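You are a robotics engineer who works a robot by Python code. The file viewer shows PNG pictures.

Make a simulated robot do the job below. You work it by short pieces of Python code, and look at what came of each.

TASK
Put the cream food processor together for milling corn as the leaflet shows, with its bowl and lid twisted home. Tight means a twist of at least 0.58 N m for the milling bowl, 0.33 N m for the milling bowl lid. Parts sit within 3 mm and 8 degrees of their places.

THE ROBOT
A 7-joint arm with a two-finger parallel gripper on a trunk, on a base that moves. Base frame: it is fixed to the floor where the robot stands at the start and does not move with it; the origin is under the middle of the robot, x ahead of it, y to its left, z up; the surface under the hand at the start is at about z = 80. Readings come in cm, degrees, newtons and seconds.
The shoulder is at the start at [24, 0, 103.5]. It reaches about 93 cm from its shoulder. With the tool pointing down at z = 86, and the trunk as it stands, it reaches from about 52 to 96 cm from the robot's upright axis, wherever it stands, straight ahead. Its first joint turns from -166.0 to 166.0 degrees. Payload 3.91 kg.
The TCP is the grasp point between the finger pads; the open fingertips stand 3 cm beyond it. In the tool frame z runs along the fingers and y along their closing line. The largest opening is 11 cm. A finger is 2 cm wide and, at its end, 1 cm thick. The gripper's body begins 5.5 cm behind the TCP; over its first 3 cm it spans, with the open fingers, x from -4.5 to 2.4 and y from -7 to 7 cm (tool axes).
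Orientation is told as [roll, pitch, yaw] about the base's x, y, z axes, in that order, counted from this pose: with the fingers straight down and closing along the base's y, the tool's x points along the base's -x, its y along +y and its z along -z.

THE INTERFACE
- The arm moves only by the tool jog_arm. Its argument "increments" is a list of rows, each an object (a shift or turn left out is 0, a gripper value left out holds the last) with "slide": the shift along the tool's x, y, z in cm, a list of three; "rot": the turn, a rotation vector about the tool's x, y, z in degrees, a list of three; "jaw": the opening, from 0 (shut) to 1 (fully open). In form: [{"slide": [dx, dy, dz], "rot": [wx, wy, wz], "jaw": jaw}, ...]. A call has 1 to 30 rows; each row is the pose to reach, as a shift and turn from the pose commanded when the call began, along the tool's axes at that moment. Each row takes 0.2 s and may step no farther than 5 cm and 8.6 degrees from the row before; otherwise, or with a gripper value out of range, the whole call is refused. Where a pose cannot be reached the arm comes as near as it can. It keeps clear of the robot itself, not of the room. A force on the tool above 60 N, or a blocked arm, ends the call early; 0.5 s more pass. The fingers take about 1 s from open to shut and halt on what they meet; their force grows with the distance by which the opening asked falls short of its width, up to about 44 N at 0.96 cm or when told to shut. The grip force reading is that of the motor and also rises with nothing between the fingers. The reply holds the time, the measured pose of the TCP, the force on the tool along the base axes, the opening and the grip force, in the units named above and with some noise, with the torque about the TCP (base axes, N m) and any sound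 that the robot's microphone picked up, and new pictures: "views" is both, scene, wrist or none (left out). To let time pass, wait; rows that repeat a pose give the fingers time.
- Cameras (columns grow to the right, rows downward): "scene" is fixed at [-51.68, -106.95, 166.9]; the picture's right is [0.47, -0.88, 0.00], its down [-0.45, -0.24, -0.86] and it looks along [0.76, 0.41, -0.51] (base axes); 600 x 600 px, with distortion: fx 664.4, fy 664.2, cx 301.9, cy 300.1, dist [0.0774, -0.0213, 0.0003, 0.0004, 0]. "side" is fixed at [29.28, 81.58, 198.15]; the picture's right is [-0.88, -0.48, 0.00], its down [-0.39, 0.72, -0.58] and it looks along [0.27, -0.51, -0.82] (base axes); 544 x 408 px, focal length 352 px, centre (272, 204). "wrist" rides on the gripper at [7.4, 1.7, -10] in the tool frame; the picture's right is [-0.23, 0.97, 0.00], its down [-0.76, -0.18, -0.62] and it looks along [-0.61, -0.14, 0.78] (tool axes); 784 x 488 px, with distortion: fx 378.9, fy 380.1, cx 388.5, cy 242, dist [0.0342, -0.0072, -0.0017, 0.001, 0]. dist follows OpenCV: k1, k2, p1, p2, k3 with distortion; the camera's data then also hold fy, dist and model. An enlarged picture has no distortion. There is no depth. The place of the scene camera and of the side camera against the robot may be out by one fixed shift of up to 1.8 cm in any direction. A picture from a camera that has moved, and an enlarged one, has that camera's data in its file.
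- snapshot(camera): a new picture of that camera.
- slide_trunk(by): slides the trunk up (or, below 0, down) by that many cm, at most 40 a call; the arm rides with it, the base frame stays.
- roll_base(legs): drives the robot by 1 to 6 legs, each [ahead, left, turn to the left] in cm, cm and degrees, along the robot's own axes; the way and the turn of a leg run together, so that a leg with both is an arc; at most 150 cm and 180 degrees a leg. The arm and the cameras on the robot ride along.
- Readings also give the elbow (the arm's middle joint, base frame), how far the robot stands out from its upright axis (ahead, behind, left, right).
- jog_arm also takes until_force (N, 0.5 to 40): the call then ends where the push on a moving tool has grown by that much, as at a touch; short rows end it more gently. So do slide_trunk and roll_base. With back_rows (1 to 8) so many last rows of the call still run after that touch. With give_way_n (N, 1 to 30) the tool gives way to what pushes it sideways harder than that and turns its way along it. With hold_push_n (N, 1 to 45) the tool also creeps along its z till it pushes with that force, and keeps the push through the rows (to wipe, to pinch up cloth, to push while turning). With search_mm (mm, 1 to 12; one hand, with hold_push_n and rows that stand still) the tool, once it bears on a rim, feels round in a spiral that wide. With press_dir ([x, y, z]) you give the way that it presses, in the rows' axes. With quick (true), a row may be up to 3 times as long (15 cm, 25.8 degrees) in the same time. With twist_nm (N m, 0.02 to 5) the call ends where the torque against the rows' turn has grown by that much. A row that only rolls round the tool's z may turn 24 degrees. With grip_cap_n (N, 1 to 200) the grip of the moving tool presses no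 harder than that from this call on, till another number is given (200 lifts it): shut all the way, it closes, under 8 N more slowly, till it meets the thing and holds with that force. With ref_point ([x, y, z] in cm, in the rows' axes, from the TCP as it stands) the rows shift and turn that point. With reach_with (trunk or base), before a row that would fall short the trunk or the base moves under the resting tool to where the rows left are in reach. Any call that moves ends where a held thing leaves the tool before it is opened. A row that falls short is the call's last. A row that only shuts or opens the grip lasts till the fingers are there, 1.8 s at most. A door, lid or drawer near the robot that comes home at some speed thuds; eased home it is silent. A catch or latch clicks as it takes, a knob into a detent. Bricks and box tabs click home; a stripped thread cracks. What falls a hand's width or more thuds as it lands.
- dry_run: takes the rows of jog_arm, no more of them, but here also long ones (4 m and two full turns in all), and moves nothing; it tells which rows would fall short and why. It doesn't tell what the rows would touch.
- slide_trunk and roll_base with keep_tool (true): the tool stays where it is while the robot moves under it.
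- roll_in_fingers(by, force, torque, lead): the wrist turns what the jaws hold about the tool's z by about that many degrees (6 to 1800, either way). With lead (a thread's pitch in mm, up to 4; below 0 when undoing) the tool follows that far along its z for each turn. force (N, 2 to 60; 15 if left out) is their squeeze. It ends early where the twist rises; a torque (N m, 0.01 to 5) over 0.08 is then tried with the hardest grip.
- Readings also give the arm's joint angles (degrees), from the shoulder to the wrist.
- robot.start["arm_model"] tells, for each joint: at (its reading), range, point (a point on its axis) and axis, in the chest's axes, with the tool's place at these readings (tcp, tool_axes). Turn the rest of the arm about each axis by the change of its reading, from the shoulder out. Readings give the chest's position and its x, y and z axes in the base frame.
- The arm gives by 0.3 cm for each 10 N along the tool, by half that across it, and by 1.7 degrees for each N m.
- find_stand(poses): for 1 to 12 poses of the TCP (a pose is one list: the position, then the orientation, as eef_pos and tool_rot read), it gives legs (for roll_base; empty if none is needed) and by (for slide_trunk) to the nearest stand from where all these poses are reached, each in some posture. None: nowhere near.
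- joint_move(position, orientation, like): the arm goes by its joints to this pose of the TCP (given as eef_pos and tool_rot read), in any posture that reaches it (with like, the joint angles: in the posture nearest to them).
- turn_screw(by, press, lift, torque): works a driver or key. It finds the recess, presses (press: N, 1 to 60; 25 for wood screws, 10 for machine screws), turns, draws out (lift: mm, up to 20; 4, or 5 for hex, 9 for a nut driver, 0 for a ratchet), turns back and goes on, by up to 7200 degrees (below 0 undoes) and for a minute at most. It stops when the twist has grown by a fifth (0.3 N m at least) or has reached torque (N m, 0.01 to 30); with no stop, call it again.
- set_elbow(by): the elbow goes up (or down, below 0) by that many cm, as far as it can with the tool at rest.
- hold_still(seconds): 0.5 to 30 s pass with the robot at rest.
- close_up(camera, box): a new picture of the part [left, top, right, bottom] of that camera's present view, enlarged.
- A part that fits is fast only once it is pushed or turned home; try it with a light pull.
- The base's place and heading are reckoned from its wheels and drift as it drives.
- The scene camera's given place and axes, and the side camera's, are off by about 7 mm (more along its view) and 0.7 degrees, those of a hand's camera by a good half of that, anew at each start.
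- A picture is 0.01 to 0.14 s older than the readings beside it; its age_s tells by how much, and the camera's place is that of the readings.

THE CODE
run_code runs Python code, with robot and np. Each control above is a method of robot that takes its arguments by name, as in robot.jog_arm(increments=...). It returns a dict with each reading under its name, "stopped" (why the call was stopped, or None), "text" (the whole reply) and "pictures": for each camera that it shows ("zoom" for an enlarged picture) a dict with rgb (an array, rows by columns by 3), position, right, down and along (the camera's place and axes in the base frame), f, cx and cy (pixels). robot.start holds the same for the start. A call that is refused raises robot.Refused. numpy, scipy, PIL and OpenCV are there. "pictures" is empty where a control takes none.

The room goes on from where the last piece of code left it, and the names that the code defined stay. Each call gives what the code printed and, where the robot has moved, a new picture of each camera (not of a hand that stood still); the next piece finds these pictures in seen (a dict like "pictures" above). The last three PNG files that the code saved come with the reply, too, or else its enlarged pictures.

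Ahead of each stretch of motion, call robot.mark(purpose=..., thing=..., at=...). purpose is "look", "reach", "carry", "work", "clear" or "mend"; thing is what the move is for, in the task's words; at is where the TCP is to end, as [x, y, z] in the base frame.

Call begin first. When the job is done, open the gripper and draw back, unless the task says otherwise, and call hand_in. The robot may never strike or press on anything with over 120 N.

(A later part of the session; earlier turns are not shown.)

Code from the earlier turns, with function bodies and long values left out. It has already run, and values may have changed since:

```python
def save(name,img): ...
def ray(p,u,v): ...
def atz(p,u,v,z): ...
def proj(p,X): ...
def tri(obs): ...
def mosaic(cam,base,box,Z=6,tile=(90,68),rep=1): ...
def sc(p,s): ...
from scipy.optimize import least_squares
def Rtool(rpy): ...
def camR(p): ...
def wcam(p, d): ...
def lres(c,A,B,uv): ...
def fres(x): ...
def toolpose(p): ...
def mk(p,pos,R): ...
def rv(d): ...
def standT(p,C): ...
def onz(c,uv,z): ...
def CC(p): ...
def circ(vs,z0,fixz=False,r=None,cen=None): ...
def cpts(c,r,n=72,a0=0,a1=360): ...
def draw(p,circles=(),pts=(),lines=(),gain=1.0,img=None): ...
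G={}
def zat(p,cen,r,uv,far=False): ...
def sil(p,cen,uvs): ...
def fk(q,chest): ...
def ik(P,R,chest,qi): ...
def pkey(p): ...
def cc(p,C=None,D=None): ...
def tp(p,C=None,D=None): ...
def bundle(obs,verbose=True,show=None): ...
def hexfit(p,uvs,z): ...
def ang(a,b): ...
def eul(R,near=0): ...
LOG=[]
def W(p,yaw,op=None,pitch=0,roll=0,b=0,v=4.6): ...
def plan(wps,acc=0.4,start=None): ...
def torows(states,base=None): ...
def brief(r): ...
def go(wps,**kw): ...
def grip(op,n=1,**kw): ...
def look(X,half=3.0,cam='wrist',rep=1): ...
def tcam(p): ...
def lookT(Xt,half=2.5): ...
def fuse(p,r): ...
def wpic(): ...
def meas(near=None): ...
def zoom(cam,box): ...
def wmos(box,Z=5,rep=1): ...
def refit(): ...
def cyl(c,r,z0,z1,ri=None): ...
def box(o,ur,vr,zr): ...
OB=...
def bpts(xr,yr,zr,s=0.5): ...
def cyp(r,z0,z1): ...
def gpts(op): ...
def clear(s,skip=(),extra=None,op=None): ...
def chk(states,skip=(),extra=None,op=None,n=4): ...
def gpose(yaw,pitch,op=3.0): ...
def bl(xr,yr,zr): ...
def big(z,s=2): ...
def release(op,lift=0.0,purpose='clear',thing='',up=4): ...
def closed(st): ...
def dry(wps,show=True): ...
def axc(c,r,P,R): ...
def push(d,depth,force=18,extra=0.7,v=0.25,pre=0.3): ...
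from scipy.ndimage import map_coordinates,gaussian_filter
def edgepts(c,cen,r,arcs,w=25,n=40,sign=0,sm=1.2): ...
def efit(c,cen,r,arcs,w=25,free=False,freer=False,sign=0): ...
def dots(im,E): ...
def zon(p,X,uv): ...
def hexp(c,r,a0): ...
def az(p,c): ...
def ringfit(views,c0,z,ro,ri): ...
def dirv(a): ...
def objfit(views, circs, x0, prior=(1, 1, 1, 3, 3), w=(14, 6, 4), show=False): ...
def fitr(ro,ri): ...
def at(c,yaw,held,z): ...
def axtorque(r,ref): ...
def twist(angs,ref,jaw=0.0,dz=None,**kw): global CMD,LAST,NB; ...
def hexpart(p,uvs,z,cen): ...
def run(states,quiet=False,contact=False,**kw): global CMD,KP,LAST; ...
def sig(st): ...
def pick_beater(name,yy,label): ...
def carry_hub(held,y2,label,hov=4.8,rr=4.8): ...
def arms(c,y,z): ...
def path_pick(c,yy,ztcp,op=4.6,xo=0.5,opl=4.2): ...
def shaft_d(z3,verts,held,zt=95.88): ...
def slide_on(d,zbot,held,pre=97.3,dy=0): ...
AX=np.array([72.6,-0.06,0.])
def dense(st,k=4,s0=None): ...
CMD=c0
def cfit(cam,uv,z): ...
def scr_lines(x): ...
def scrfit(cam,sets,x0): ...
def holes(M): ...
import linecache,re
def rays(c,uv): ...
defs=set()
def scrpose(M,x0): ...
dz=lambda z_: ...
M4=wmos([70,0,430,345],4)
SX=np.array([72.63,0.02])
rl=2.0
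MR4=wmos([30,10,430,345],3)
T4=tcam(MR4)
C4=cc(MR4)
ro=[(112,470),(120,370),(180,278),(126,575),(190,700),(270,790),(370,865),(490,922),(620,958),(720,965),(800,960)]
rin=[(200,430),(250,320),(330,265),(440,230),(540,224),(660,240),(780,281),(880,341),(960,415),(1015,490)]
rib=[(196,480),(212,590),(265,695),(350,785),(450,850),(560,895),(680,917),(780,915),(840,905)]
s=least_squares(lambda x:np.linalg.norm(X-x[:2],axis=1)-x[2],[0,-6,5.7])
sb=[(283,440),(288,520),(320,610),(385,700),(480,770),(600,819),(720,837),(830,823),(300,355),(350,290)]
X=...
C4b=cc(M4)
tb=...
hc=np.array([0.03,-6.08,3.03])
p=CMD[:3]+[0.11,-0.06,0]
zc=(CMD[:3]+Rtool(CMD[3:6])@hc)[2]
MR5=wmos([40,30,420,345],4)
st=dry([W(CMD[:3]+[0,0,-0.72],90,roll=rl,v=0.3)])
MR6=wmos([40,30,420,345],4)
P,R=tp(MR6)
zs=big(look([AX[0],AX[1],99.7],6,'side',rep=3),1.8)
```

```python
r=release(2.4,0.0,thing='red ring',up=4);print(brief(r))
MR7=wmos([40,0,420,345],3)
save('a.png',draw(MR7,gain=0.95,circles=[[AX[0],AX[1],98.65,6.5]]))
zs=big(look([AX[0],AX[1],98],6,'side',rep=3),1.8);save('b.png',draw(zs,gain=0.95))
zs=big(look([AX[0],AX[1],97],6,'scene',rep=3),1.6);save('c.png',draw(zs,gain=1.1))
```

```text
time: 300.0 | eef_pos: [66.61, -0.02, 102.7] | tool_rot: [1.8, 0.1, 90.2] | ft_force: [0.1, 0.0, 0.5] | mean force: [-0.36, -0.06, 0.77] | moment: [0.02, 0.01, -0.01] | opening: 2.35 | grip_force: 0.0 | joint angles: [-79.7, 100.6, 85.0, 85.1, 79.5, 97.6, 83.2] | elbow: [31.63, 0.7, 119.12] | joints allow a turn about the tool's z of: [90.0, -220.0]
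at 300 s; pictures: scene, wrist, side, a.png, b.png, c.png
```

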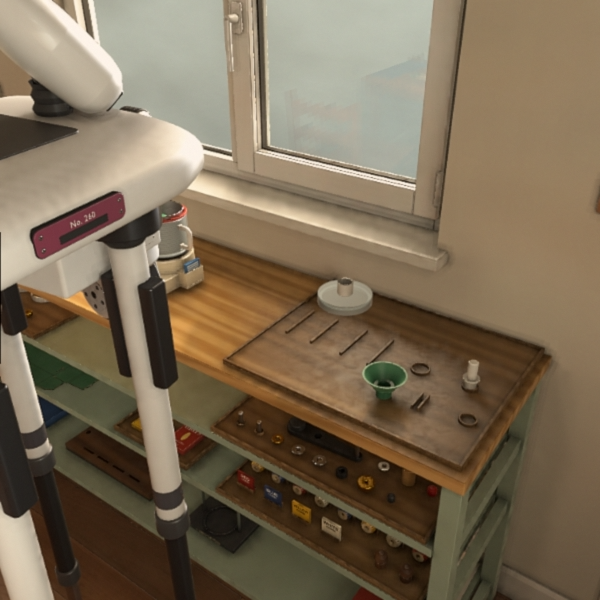

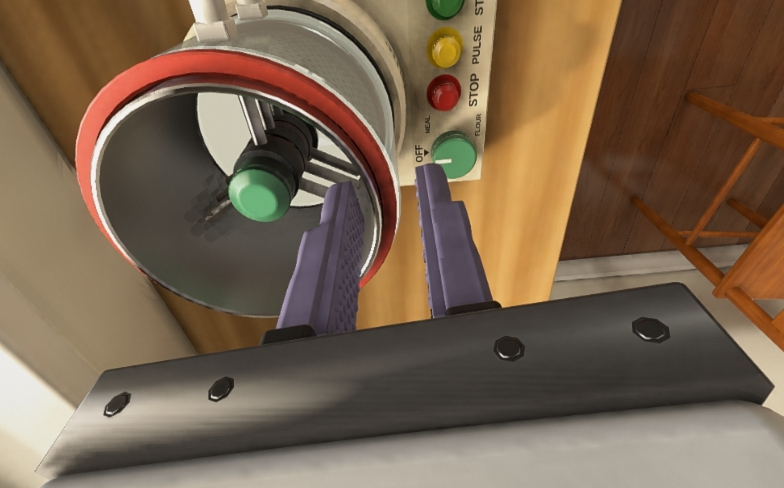

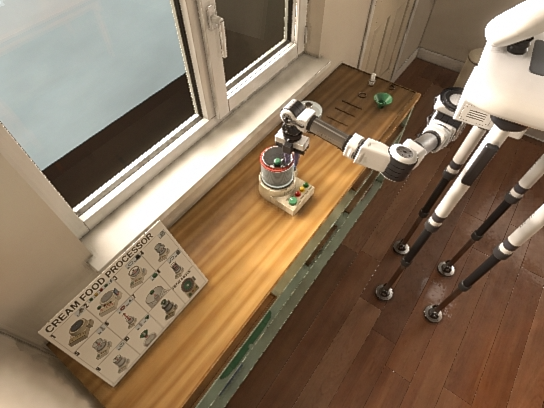

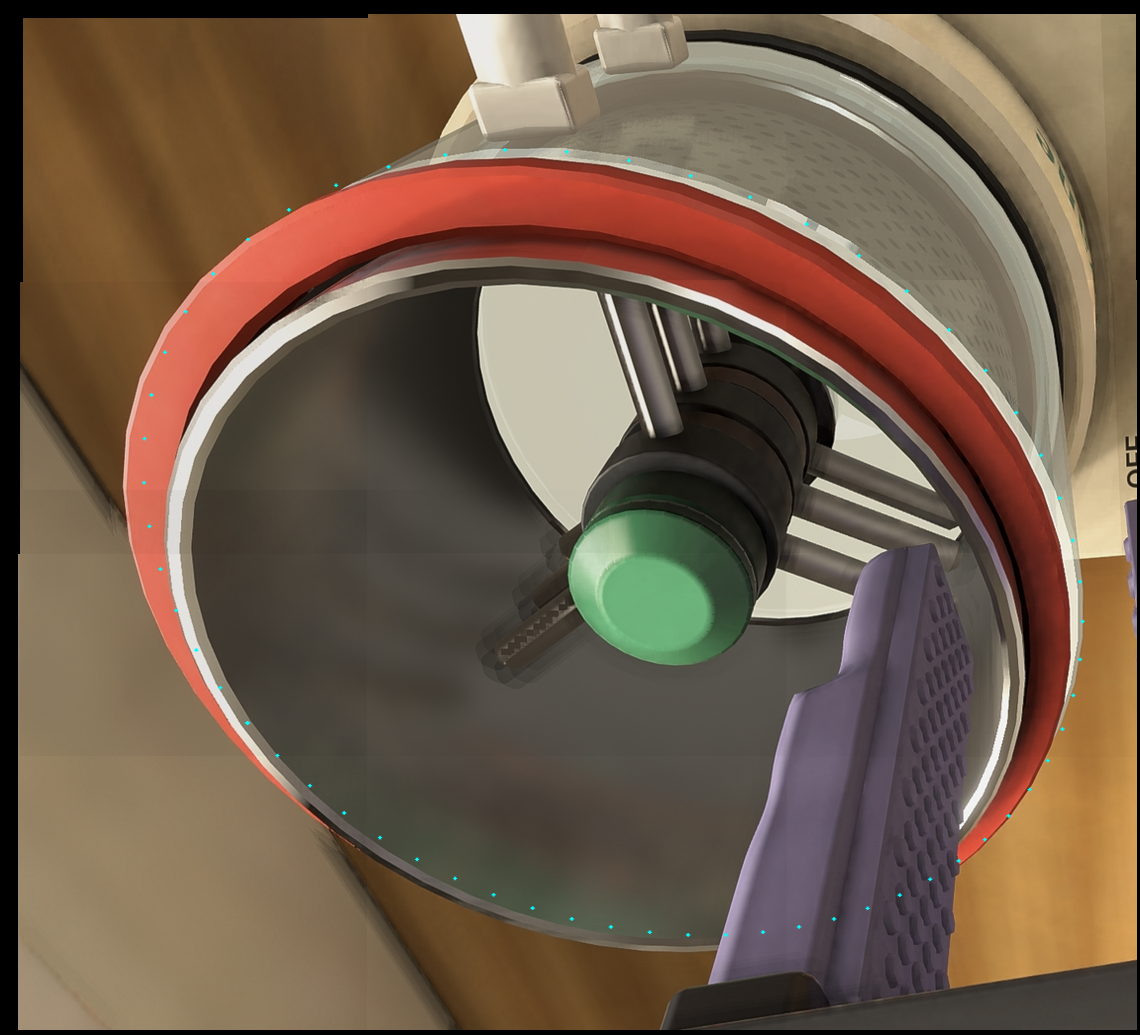

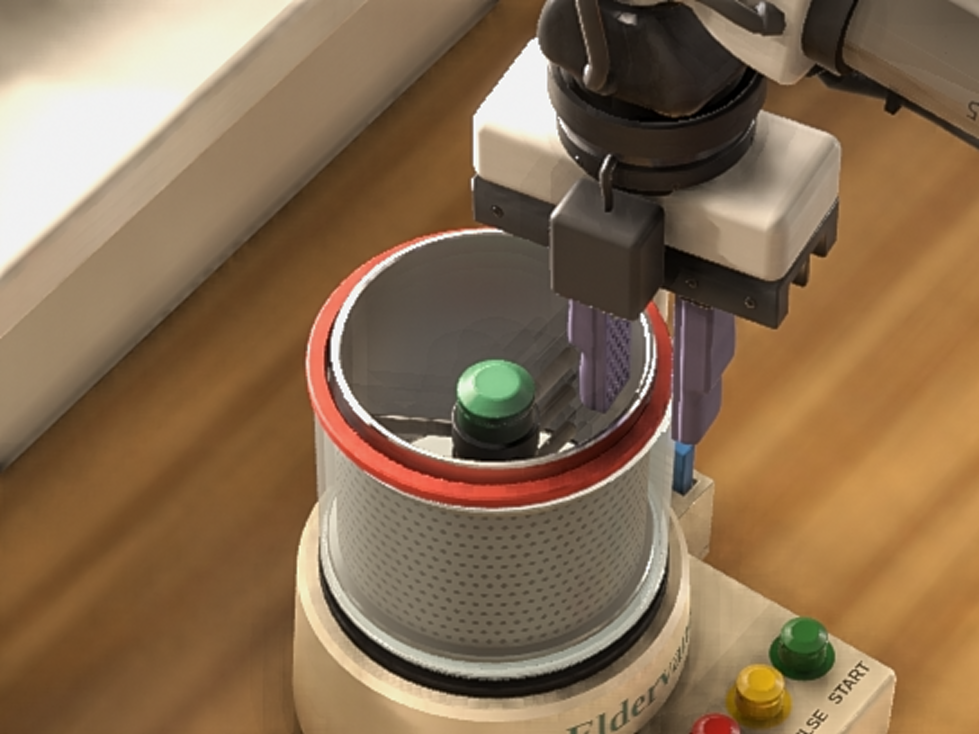

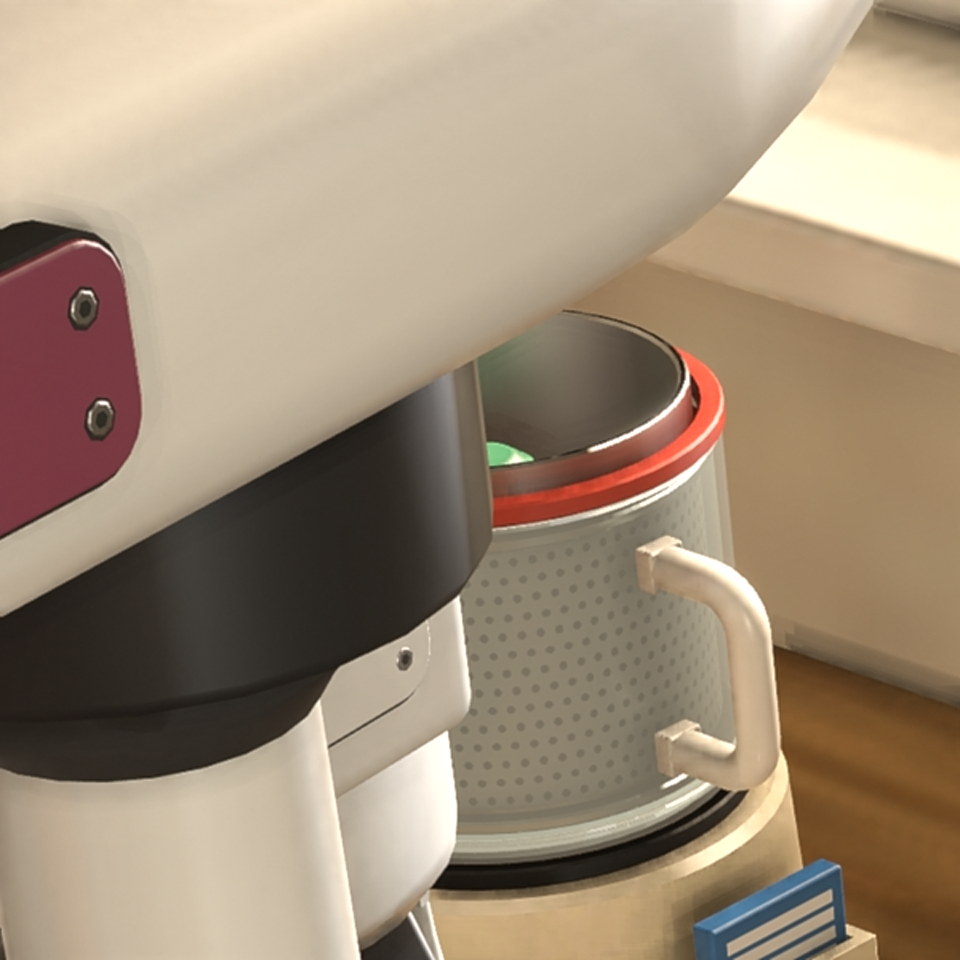

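```python
MR8=wmos([60,30,420,325],4);C8=cc(MR8)
def redmask(M):
    a=np.asarray(M['rgb'],np.float32);return gaussian_filter(((a[...,0]-0.5*(a[...,1]+a[...,2]))/(a.sum(2)+30)),1.0)
def rededge(M,c,cen,r_,arcs,w=30,n=30):
    q=redmask(M);cam=dict(c,rgb=np.dstack([np.clip(q,0.1,0.2)*1000]*3))
    return edgepts(cam,cen,r_,arcs,w=w,n=n,sign=-1)
SD=big(look([AX[0],AX[1],98.3],5,'side',rep=4),2);SN=big(look([AX[0],AX[1]-2,98],6,'scene',rep=4),1.8)
out=[]
for M,nm,arcs in ((MR8,'wrist',[(-60,30),(150,290)]),(SD,'side',[(-20,190)]),(SN,'scene',[(235,335)])):
    c=cc(M);E=rededge(M,c,[72.8,0,98.5],6.5,arcs,w=30 if nm=='wrist' else 14);print(nm,az(M,AX),len(E));out.append((c,E))
    im=draw(M,gain=0.95);dots(im,E);save({'wrist':'a','side':'b','scene':'c'}[nm]+'.png',im)
```

```text
wrist -134.0 60
side 117.6 30
scene -139.4 30
at 300 s; pictures: a.png, b.png, c.png
```

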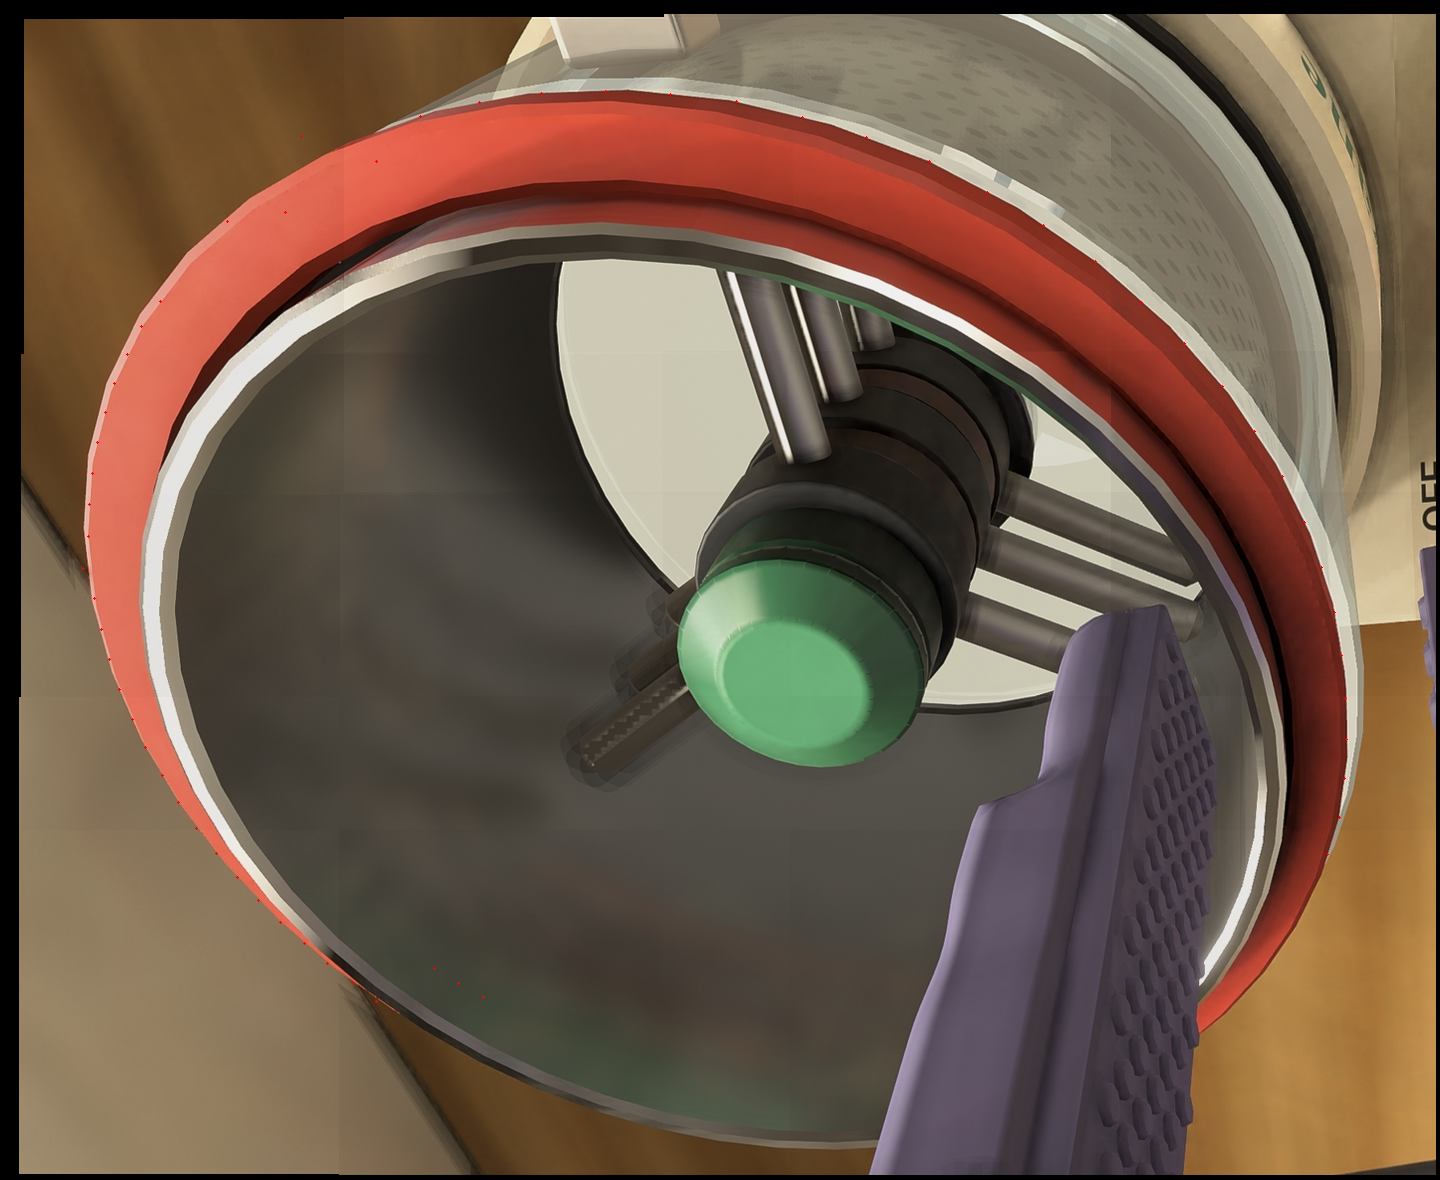

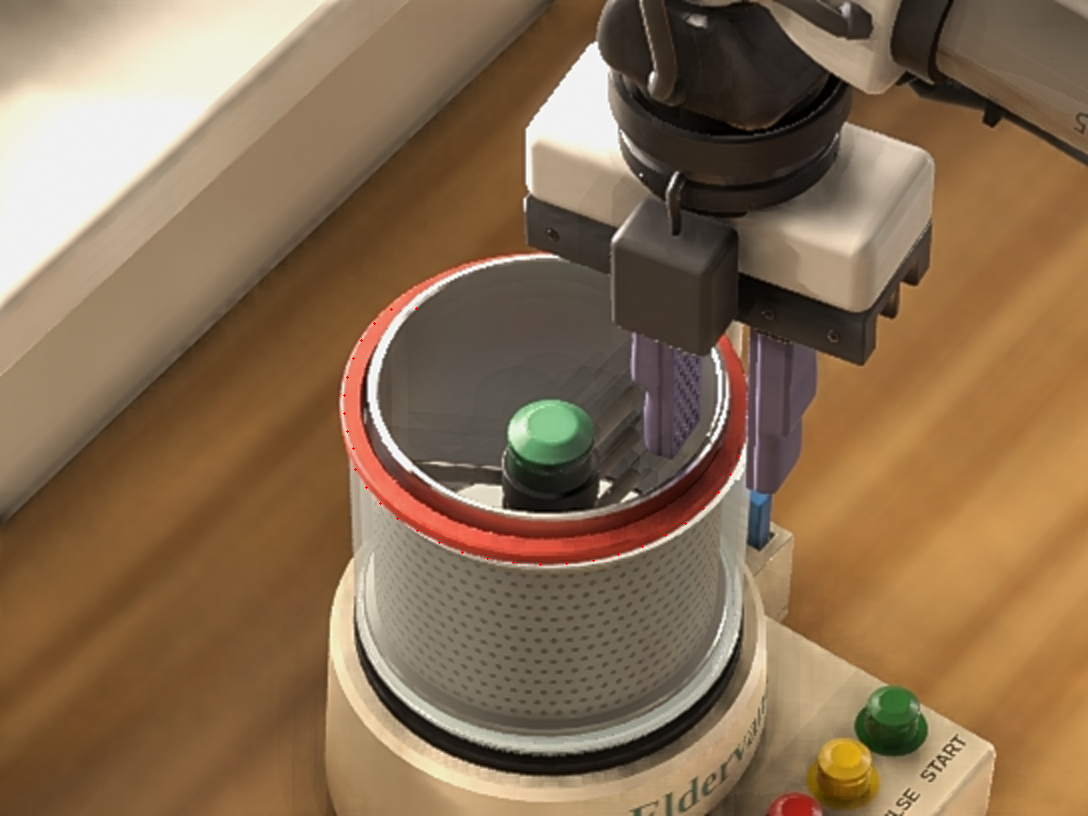

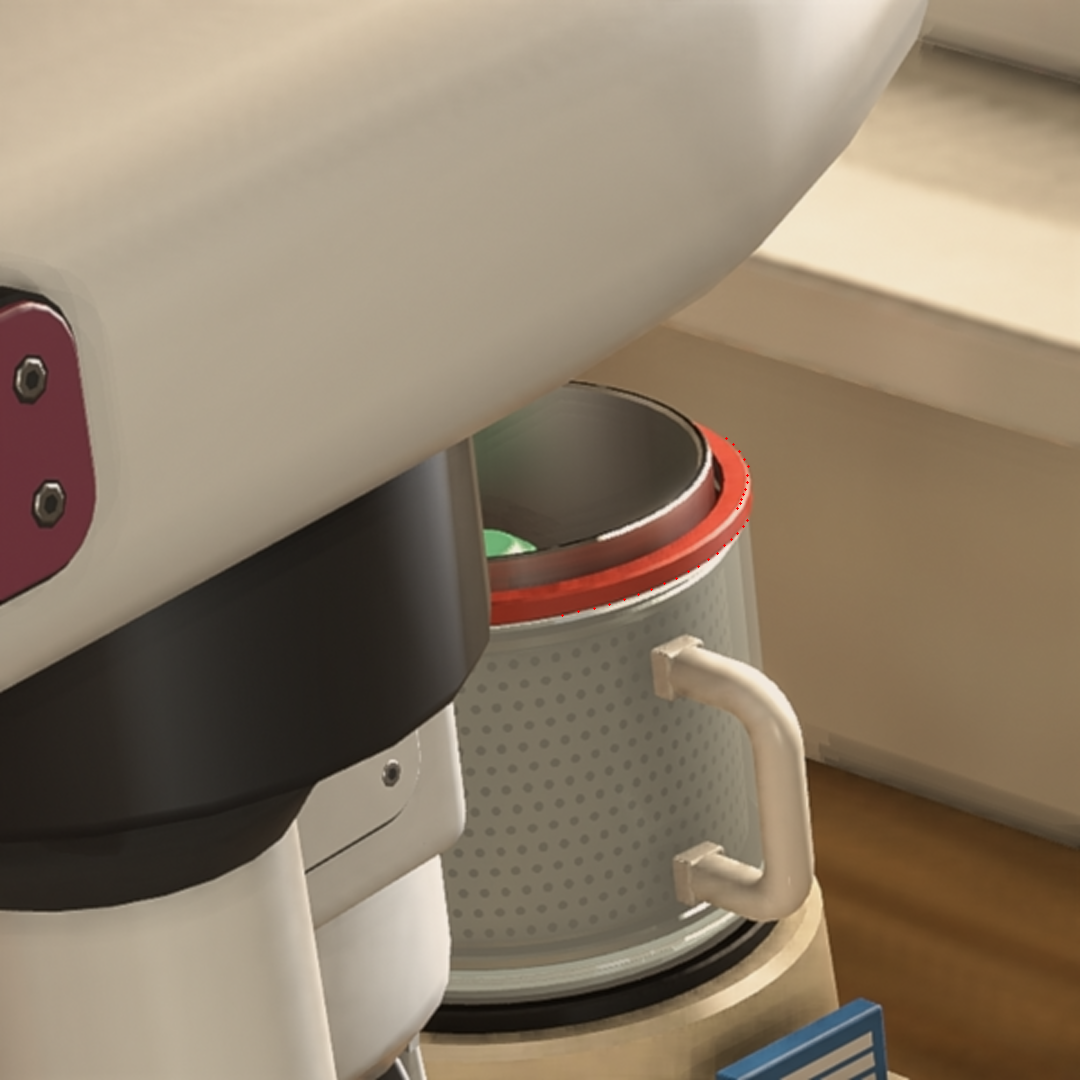

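```python
def silres(x,views,r_,hh):
    n=rv([x[3],x[4],0])[:,2];o=[]
    for c,E in views:
        Dv=rays(c,E);v=[]
        for h_ in (-hh,hh):
            cc_=x[:3]+h_*n;t=((cc_-c['position'])@n)/(Dv@n);X=c['position']+Dv*t[:,None];v.append(np.linalg.norm(X-cc_,axis=1)-r_)
        o.append(np.minimum(*v))
    return np.concatenate(o)
Ew=np.array([(84,520),(93,430),(122,350),(185,250),(300,170),(440,110),(620,91),(800,117),(985,191),(1140,301),(1255,430),(1320,565),(1346,720),(1328,855),(1270,965),(1205,1028),(100,640),(160,775),(250,893),(340,972)],float)
vs=[(C8,Ew),out[1],out[2]]
for free in (0,1):
    s=least_squares(lambda x:np.r_[silres(x,vs,x[5],0.17),(x[5]-6.49)*(0.1 if free else 30)],[72.8,0,98.45,0,0,6.49],loss='soft_l1',f_scale=.03);print(np.round(s.x,3),np.median(abs(s.fun)))
# bowl rim near side and screen band, same picture
bw=np.array([(1362,700),(1356,610),(1335,530),(1290,440),(1225,355),(1130,262),(1020,188),(900,130),(760,90),(620,77),(500,90),(1355,790)],float)
print('bowl',cfit(C8,bw,98.05),cfit(C8,bw,98.15))
X=onz(C8,bw,98.1)[:,:2];print(least_squares(lambda x:np.linalg.norm(X-x,axis=1)-6.49,SX).x)
tb=[(152,600),(172,490),(225,390),(310,315),(430,265),(610,242),(790,268),(950,325),(1110,440),(1220,575),(1263,740),(1255,870),(1215,960),(800,1135),(600,1105),(420,1015),(270,900),(178,745)]
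print('band',cfit(C8,tb,99.65),cfit(C8,tb,99.75),'nut',onz(C8,[(793,683)],97.7))
```

```text
[72.78  0.01 98.66  0.56 -0.89  6.49] 0.0247785084665324
[72.78  0.01 98.65  0.49 -0.97  6.48] 0.022041815042762813
bowl (array([72.77,  0.19,  6.67]), 0.016) (array([72.72,  0.14,  6.63]), 0.016)
[72.59  0.06]
band (array([72.73, -0.02,  5.56]), 0.05) (array([72.67, -0.08,  5.52]), 0.049) nut [[72.64 -0.05 97.7 ]]
at 300 s; pictures: none, as the robot has not moved
```

```python
ct=np.array(G['tube'][0][:3]);print(G['lidTop'])
zs=big(look([ct[0],ct[1],83],6.5,'scene',rep=4),2.0);ZL=zs
save('a.png',draw(zs,circles=[[*ct,1.98],[ct[0],ct[1],83.35,6.9],[ct[0],ct[1],80.72,6.9]],gain=1.05))
zs=big(look([ct[0],ct[1],83],6.5,'side',rep=4),2.0);ZL2=zs
save('b.png',draw(zs,gain=1.1))
for yw in (-20,-8,5,20):
  for pt in (-14,-17,-20,-23):
    Rh=Rtool([0,pt,yw]);p=np.r_[ct[:2],85.25]-Rh@[0,0,1.6];s=np.r_[p,0,pt,yw,5.6]
    c=clear(s);print(yw,pt,np.round(p,2),sorted((round(v,2),k) for k,v in c.items())[:4])
```

```text
(array([ 81.42, -48.56,  83.16,   6.98]), np.float64(0.1820061292236879))
-20 -14 [ 80.9  -48.61  86.8 ] [(-0.02, 'sill'), (0.3, 'lid'), (0.74, 'tube'), (2.93, 'floor')]
-20 -17 [ 80.82 -48.58  86.78] [(0.27, 'lid'), (0.48, 'sill'), (0.74, 'tube'), (2.9, 'floor')]
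-20 -20 [ 80.75 -48.55  86.75] [(0.24, 'lid'), (0.74, 'tube'), (0.87, 'sill'), (2.88, 'floor')]
-20 -23 [ 80.67 -48.53  86.72] [(0.22, 'lid'), (0.74, 'tube'), (1.3, 'sill'), (2.85, 'floor')]
-8 -14 [ 80.88 -48.69  86.8 ] [(0.23, 'sill'), (0.3, 'lid'), (0.77, 'tube'), (2.93, 'floor')]
-8 -17 [ 80.8  -48.67  86.78] [(0.27, 'lid'), (0.73, 'sill'), (0.77, 'tube'), (2.9, 'floor')]
-8 -20 [ 80.72 -48.66  86.75] [(0.24, 'lid'), (0.77, 'tube'), (1.12, 'sill'), (2.88, 'floor')]
-8 -23 [ 80.64 -48.65  86.72] [(0.22, 'lid'), (0.77, 'tube'), (1.58, 'sill'), (2.85, 'floor')]
5 -14 [ 80.88 -48.77  86.8 ] [(-0.02, 'sill'), (0.3, 'lid'), (0.79, 'tube'), (2.93, 'floor')]
5 -17 [ 80.8  -48.78  86.78] [(0.27, 'lid'), (0.47, 'sill'), (0.79, 'tube'), (2.9, 'floor')]
5 -20 [ 80.72 -48.79  86.75] [(0.24, 'lid'), (0.79, 'tube'), (0.86, 'sill'), (2.88, 'floor')]
5 -23 [ 80.64 -48.79  86.72] [(0.22, 'lid'), (0.79, 'tube'), (1.29, 'sill'), (2.85, 'floor')]
20 -14 [ 80.9  -48.87  86.8 ] [(-0.15, 'sill'), (0.3, 'lid'), (0.78, 'tube'), (2.93, 'floor')]
20 -17 [ 80.82 -48.9   86.78] [(0.25, 'sill'), (0.27, 'lid'), (0.78, 'tube'), (2.9, 'floor')]
20 -20 [ 80.75 -48.93  86.75] [(0.24, 'lid'), (0.65, 'sill'), (0.78, 'tube'), (2.88, 'floor')]
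20 -23 [ 80.67 -48.95  86.72] [(0.22, 'lid'), (0.78, 'tube'), (1.01, 'sill'), (2.85, 'floor')]
at 300 s; pictures: a.png, b.png
```

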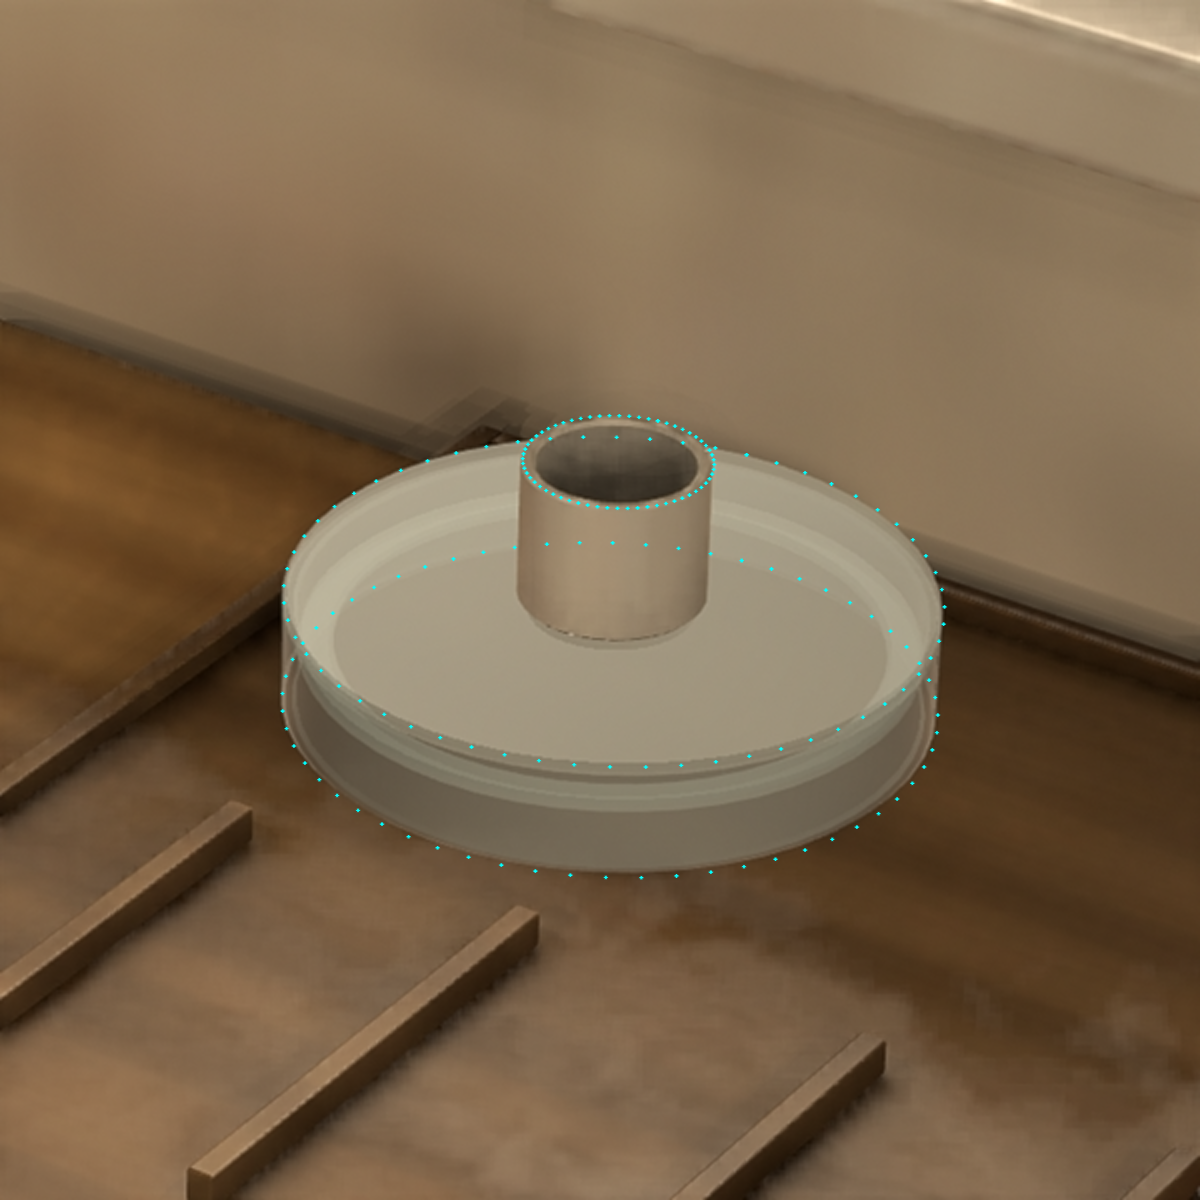

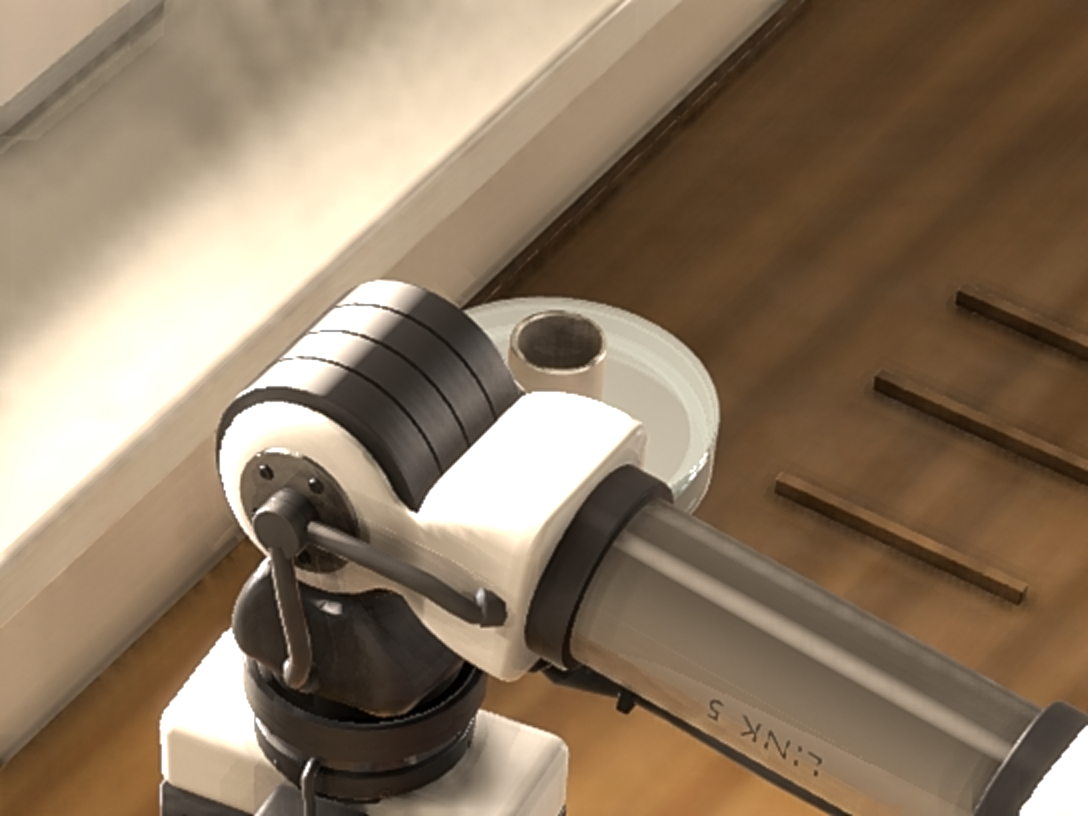

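```python
OB['ring2']=cyl(AX,6.7,98.2,99.0,ri=5.6)
yw,pt=-8,-20;Rh=Rtool([0,pt,yw]);pg_=np.r_[ct[:2],85.28]-Rh@[0,0,1.6];zt=Rh[:,2]
wp=[W([CMD[0],CMD[1],106],90,b=2.0),W([69,-30,104],35,5.0,pitch=-10,b=12),W(pg_-11*zt+[-1,0,0],yw,5.8,pitch=pt,b=4),W(pg_-5*zt+[-0.3,0,0],yw,5.8,pitch=pt,v=2.5)]
st=dry(wp);chk(dense(st)[8:],n=6);print(sig(st))
robot.mark(purpose='reach',thing='milling bowl lid',at=list(pg_))
r=run(st);print(CMD)
ML=wmos([170,0,610,300],3)
save('a.png',draw(ML,circles=[[*ct,1.98],[ct[0],ct[1],83.35,6.9],[ct[0],ct[1],80.72,6.9],[ct[0],ct[1],83.35,1.98]],gain=1.1))
```

```text
17 every row is in reach
clearance [('tube', (2.5, 60)), ('sill', (2.69, 60)), ('screen', (2.97, 3)), ('ring2', (3.6, 4)), ('bowl', (4.41, 4)), ('lid', (4.97, 60))]
[0.05 0.05 0.06 0.04 0.05 0.04]
time: 303.9 | eef_pos: [78.83, -48.46, 91.58] | tool_rot: [-0.1, -20.0, -7.9] | ft_force: [-0.5, 0.0, 0.3] | moment: [-0.02, 0.03, 0.03] | opening: 5.66 | grip_force: 0.0 | joint angles: [-33.6, 94.5, 95.6, 98.7, 103.6, 73.3, 119.5] | elbow: [53.51, -16.42, 114.53] | joints allow a turn about the tool's z of: [50.0, -320.0]
   rows 17 meas [ 87.45 -39.39 114.72  -0.14 -19.89  -7.78] meas-cmd [ 8.73  9.03 23.24 -0.14  0.11  0.22]
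[ 81.12 -46.07  98.04  -0.68 -21.81  -7.38   5.8 ]
at 304 s; pictures: scene, wrist, side, a.png
```

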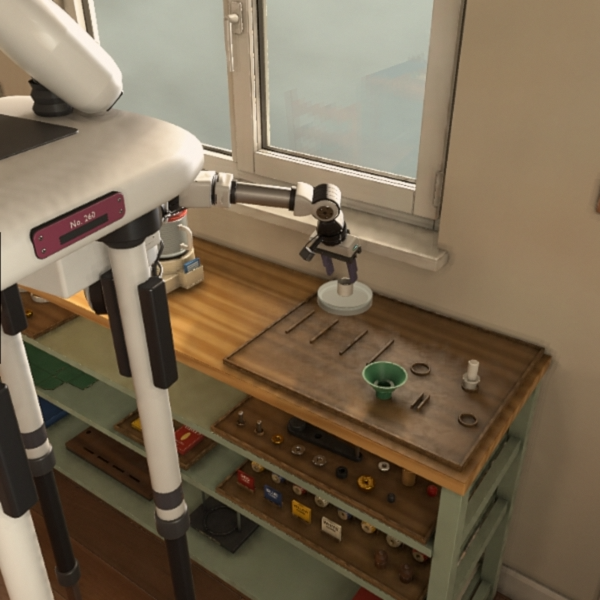

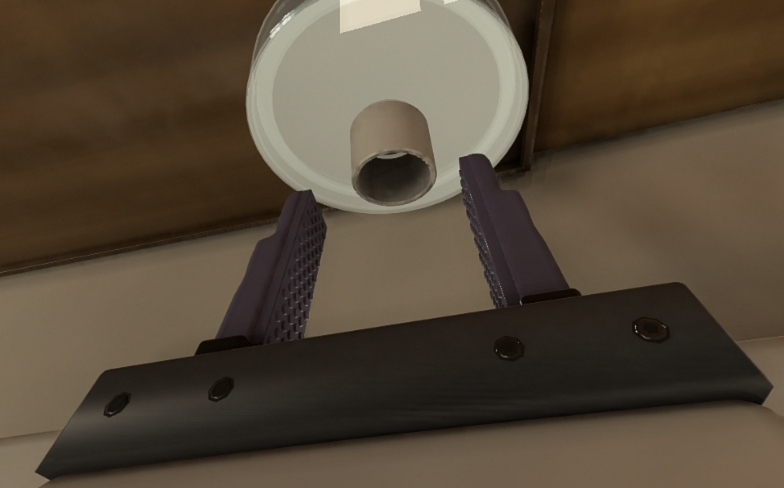

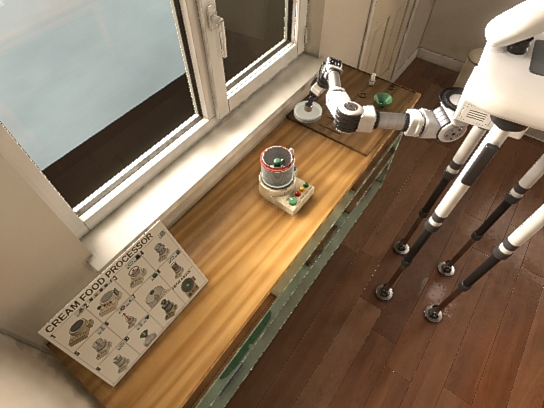

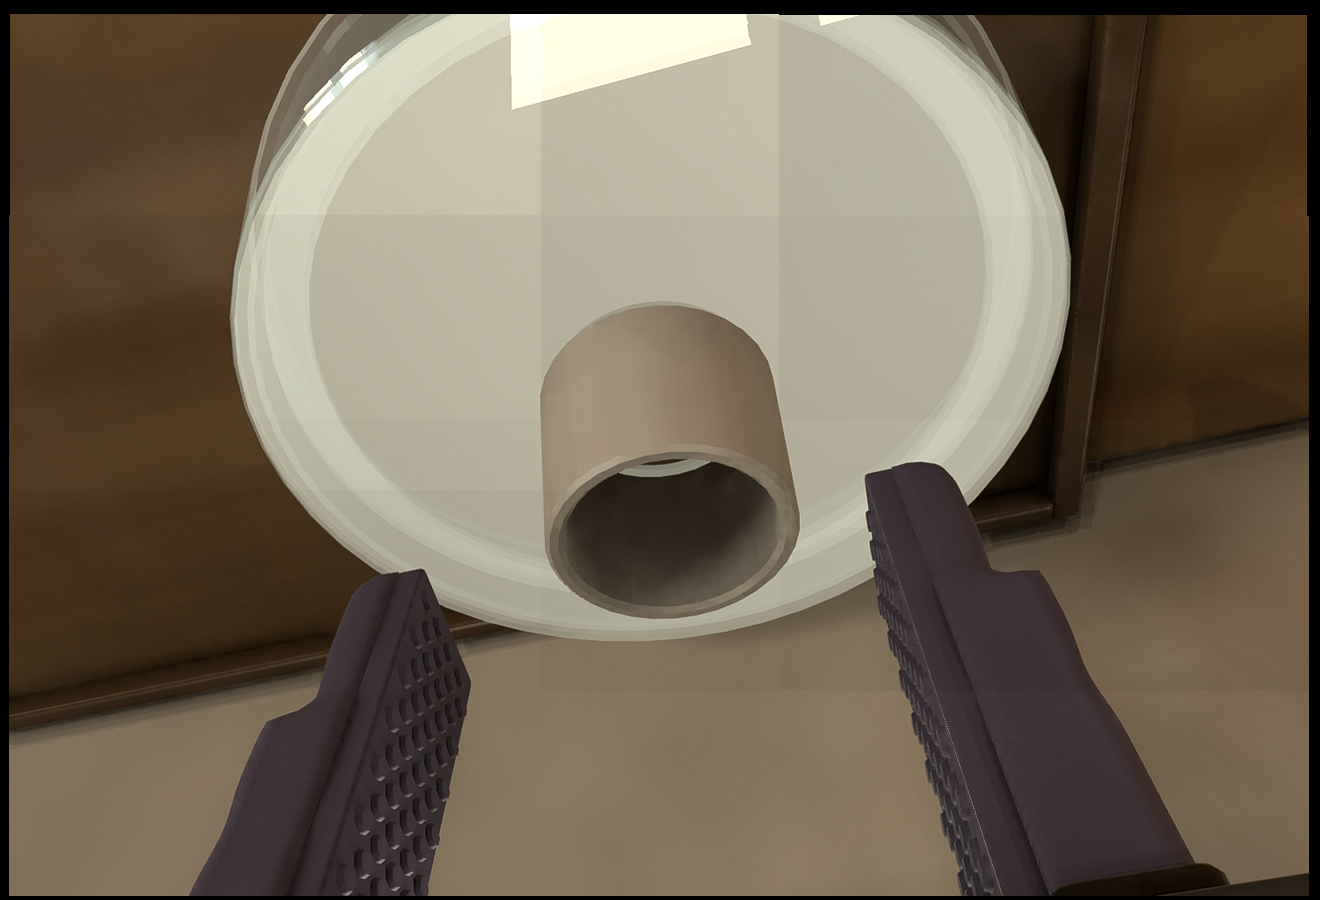

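```python
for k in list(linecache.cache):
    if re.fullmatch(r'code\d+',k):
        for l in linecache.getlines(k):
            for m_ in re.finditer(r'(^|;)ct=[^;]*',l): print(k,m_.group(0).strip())
TB=np.array(G['tube'][0][:3])
ct=np.array([7.4,1.7,-10.0])
CMD=LOG[-1][0].copy();KP=np.diag([.06,.06,.07,.04,.05,.04])**2
print(meas(),CMD)
ML=wmos([170,0,610,300],3);CL=cc(ML)
save('a.png',draw(ML,circles=[[*TB,1.98],[TB[0],TB[1],83.35,6.9],[TB[0],TB[1],80.72,6.9],[TB[0],TB[1],83.35,1.98]],gain=1.1))
tt=[(548,545),(562,500),(610,462),(690,444),(760,462),(798,520),(775,575),(720,607),(660,617),(590,602)]
ll=[(231,320),(245,400),(290,490),(370,568),(480,620),(600,640),(740,627),(860,583),(1000,478),(1050,385),(1070,280),(1058,200),(242,240)]
for z_ in (86.45,86.57): print(cfit(CL,tt,z_))
for z_ in (83.2,83.35): print(cfit(CL,ll,z_))
# names that helpers rely on
import dis,types
used=set()
for n in defs:
    f=globals()[n]
    def walk(co):
        for i in dis.get_instructions(co):
            if i.opname=='LOAD_GLOBAL': used.add(i.argval)
        for c_ in co.co_consts:
            if isinstance(c_,types.CodeType): walk(c_)
    if hasattr(f,'__code__'): walk(f.__code__)
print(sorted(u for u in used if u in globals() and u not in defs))
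```

```text
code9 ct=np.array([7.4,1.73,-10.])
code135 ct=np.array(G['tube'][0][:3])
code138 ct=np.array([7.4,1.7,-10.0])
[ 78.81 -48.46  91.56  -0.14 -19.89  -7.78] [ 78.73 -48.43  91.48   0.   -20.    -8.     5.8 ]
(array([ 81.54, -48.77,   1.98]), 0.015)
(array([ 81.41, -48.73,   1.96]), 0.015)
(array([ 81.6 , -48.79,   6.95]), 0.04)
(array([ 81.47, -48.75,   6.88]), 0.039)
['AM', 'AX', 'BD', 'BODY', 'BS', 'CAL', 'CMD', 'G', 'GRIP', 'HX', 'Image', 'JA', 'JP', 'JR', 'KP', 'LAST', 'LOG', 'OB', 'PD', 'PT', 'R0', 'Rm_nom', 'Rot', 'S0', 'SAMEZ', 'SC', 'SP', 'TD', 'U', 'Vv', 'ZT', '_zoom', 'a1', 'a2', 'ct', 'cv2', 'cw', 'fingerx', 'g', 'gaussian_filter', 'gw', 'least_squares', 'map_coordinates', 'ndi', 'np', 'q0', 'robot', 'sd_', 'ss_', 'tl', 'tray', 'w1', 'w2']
at 304 s; pictures: a.png
```

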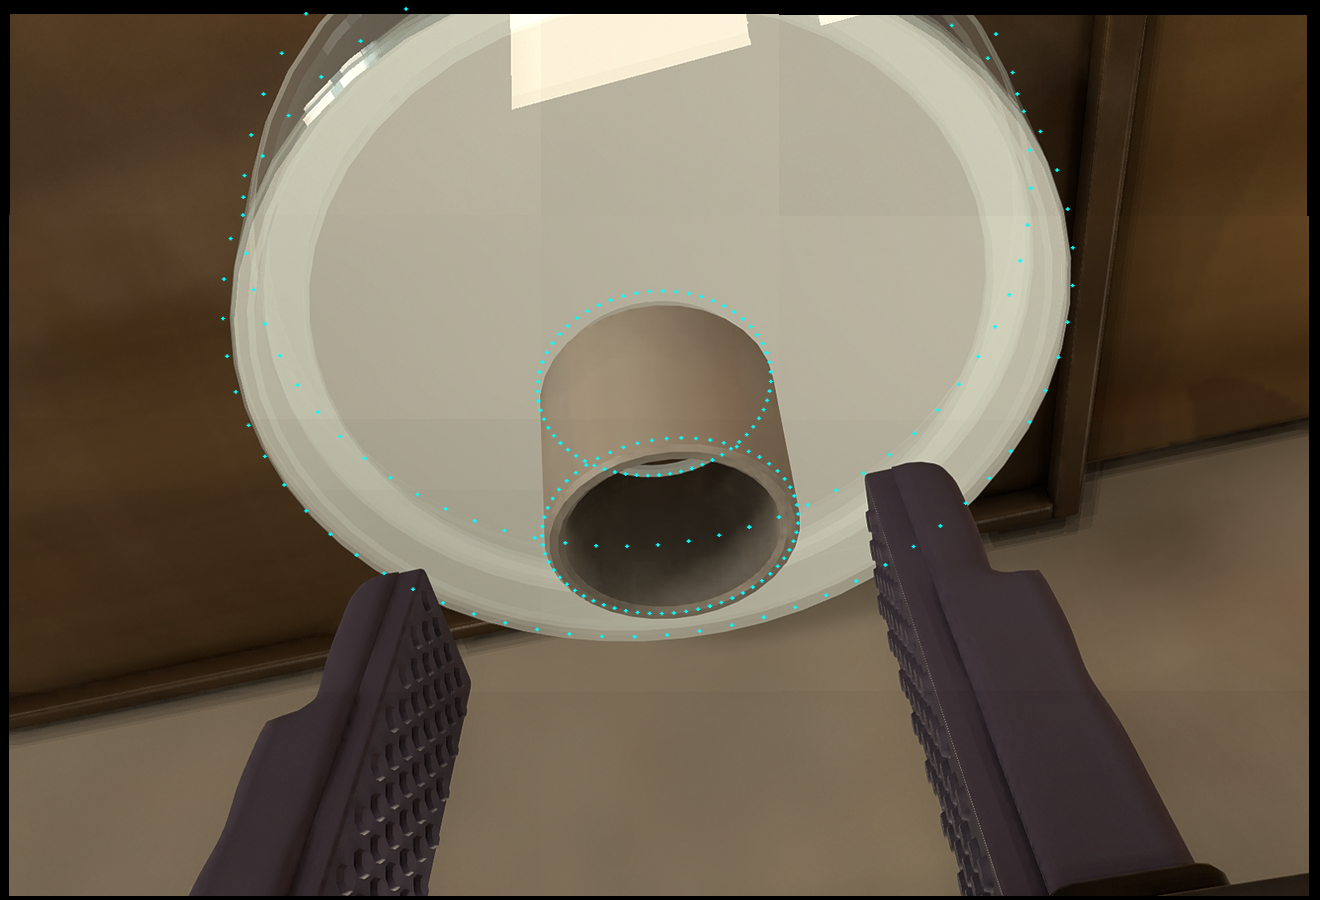

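```python
ct=np.array([7.4,1.73,-10.0])
TB=np.array([81.33,-48.72,86.57])
pg_=np.r_[TB[:2],85.3]-Rh@[0,0,1.6]
st=dry([W(pg_-1.5*zt,yw,5.8,pitch=pt,b=0.5,v=1.5),W(pg_,yw,5.3,pitch=pt,v=0.8)]);chk(dense(st),n=4)
robot.mark(purpose='reach',thing='milling bowl lid',at=list(pg_))
r=run(st,until_force=6)
if not r['stopped']:
    r=grip(0)
    ML0=wmos([130,0,650,330],3);P,R=tp(ML0)
    save('a.png',draw(ML0,circles=[[*TB,1.97],[TB[0],TB[1],83.35,6.88],[TB[0],TB[1],80.72,6.88],[TB[0],TB[1],83.35,1.97]],gain=1.1))
```

```text
5 every row is in reach
clearance [('lid', (0.29, 20)), ('tube', (0.64, 20)), ('sill', (1.05, 20)), ('floor', (2.93, 20))]
time: 306.6 | eef_pos: [80.78, -48.63, 86.85] | tool_rot: [-0.1, -20.0, -7.9] | ft_force: [0.2, 0.4, -0.5] | moment: [0.03, 0.02, -0.03] | opening: 5.28 | grip_force: 0.1 | joint angles: [-31.1, 90.9, 99.3, 93.2, 106.7, 69.6, 121.2] | elbow: [54.03, -18.05, 111.84] | joints allow a turn about the tool's z of: [50.0, -330.0]
   rows 5 meas [ 80.77 -48.62  86.87  -0.14 -19.89  -7.81] meas-cmd [-0.01  0.02  0.06 -0.14  0.11  0.19]
time: 307.4 | eef_pos: [80.78, -48.62, 86.85] | tool_rot: [-0.1, -20.0, -7.9] | ft_force: [-0.4, -0.3, -0.3] | mean force: [-0.13, 0.05, -0.07] | moment: [0.01, 0.0, -0.02] | opening: 3.9 | grip_force: 44.0 | joint angles: [-31.1, 90.9, 99.3, 93.3, 106.7, 69.6, 121.2] | elbow: [54.11, -18.18, 112.14] | joints allow a turn about the tool's z of: [50.0, -330.0]
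   rows 1 meas [ 80.77 -48.61  86.87  -0.14 -19.89  -7.81] meas-cmd [-0.01  0.03  0.04 -0.13  0.1   0.18]
at 307 s; pictures: scene, wrist, side, a.png
```

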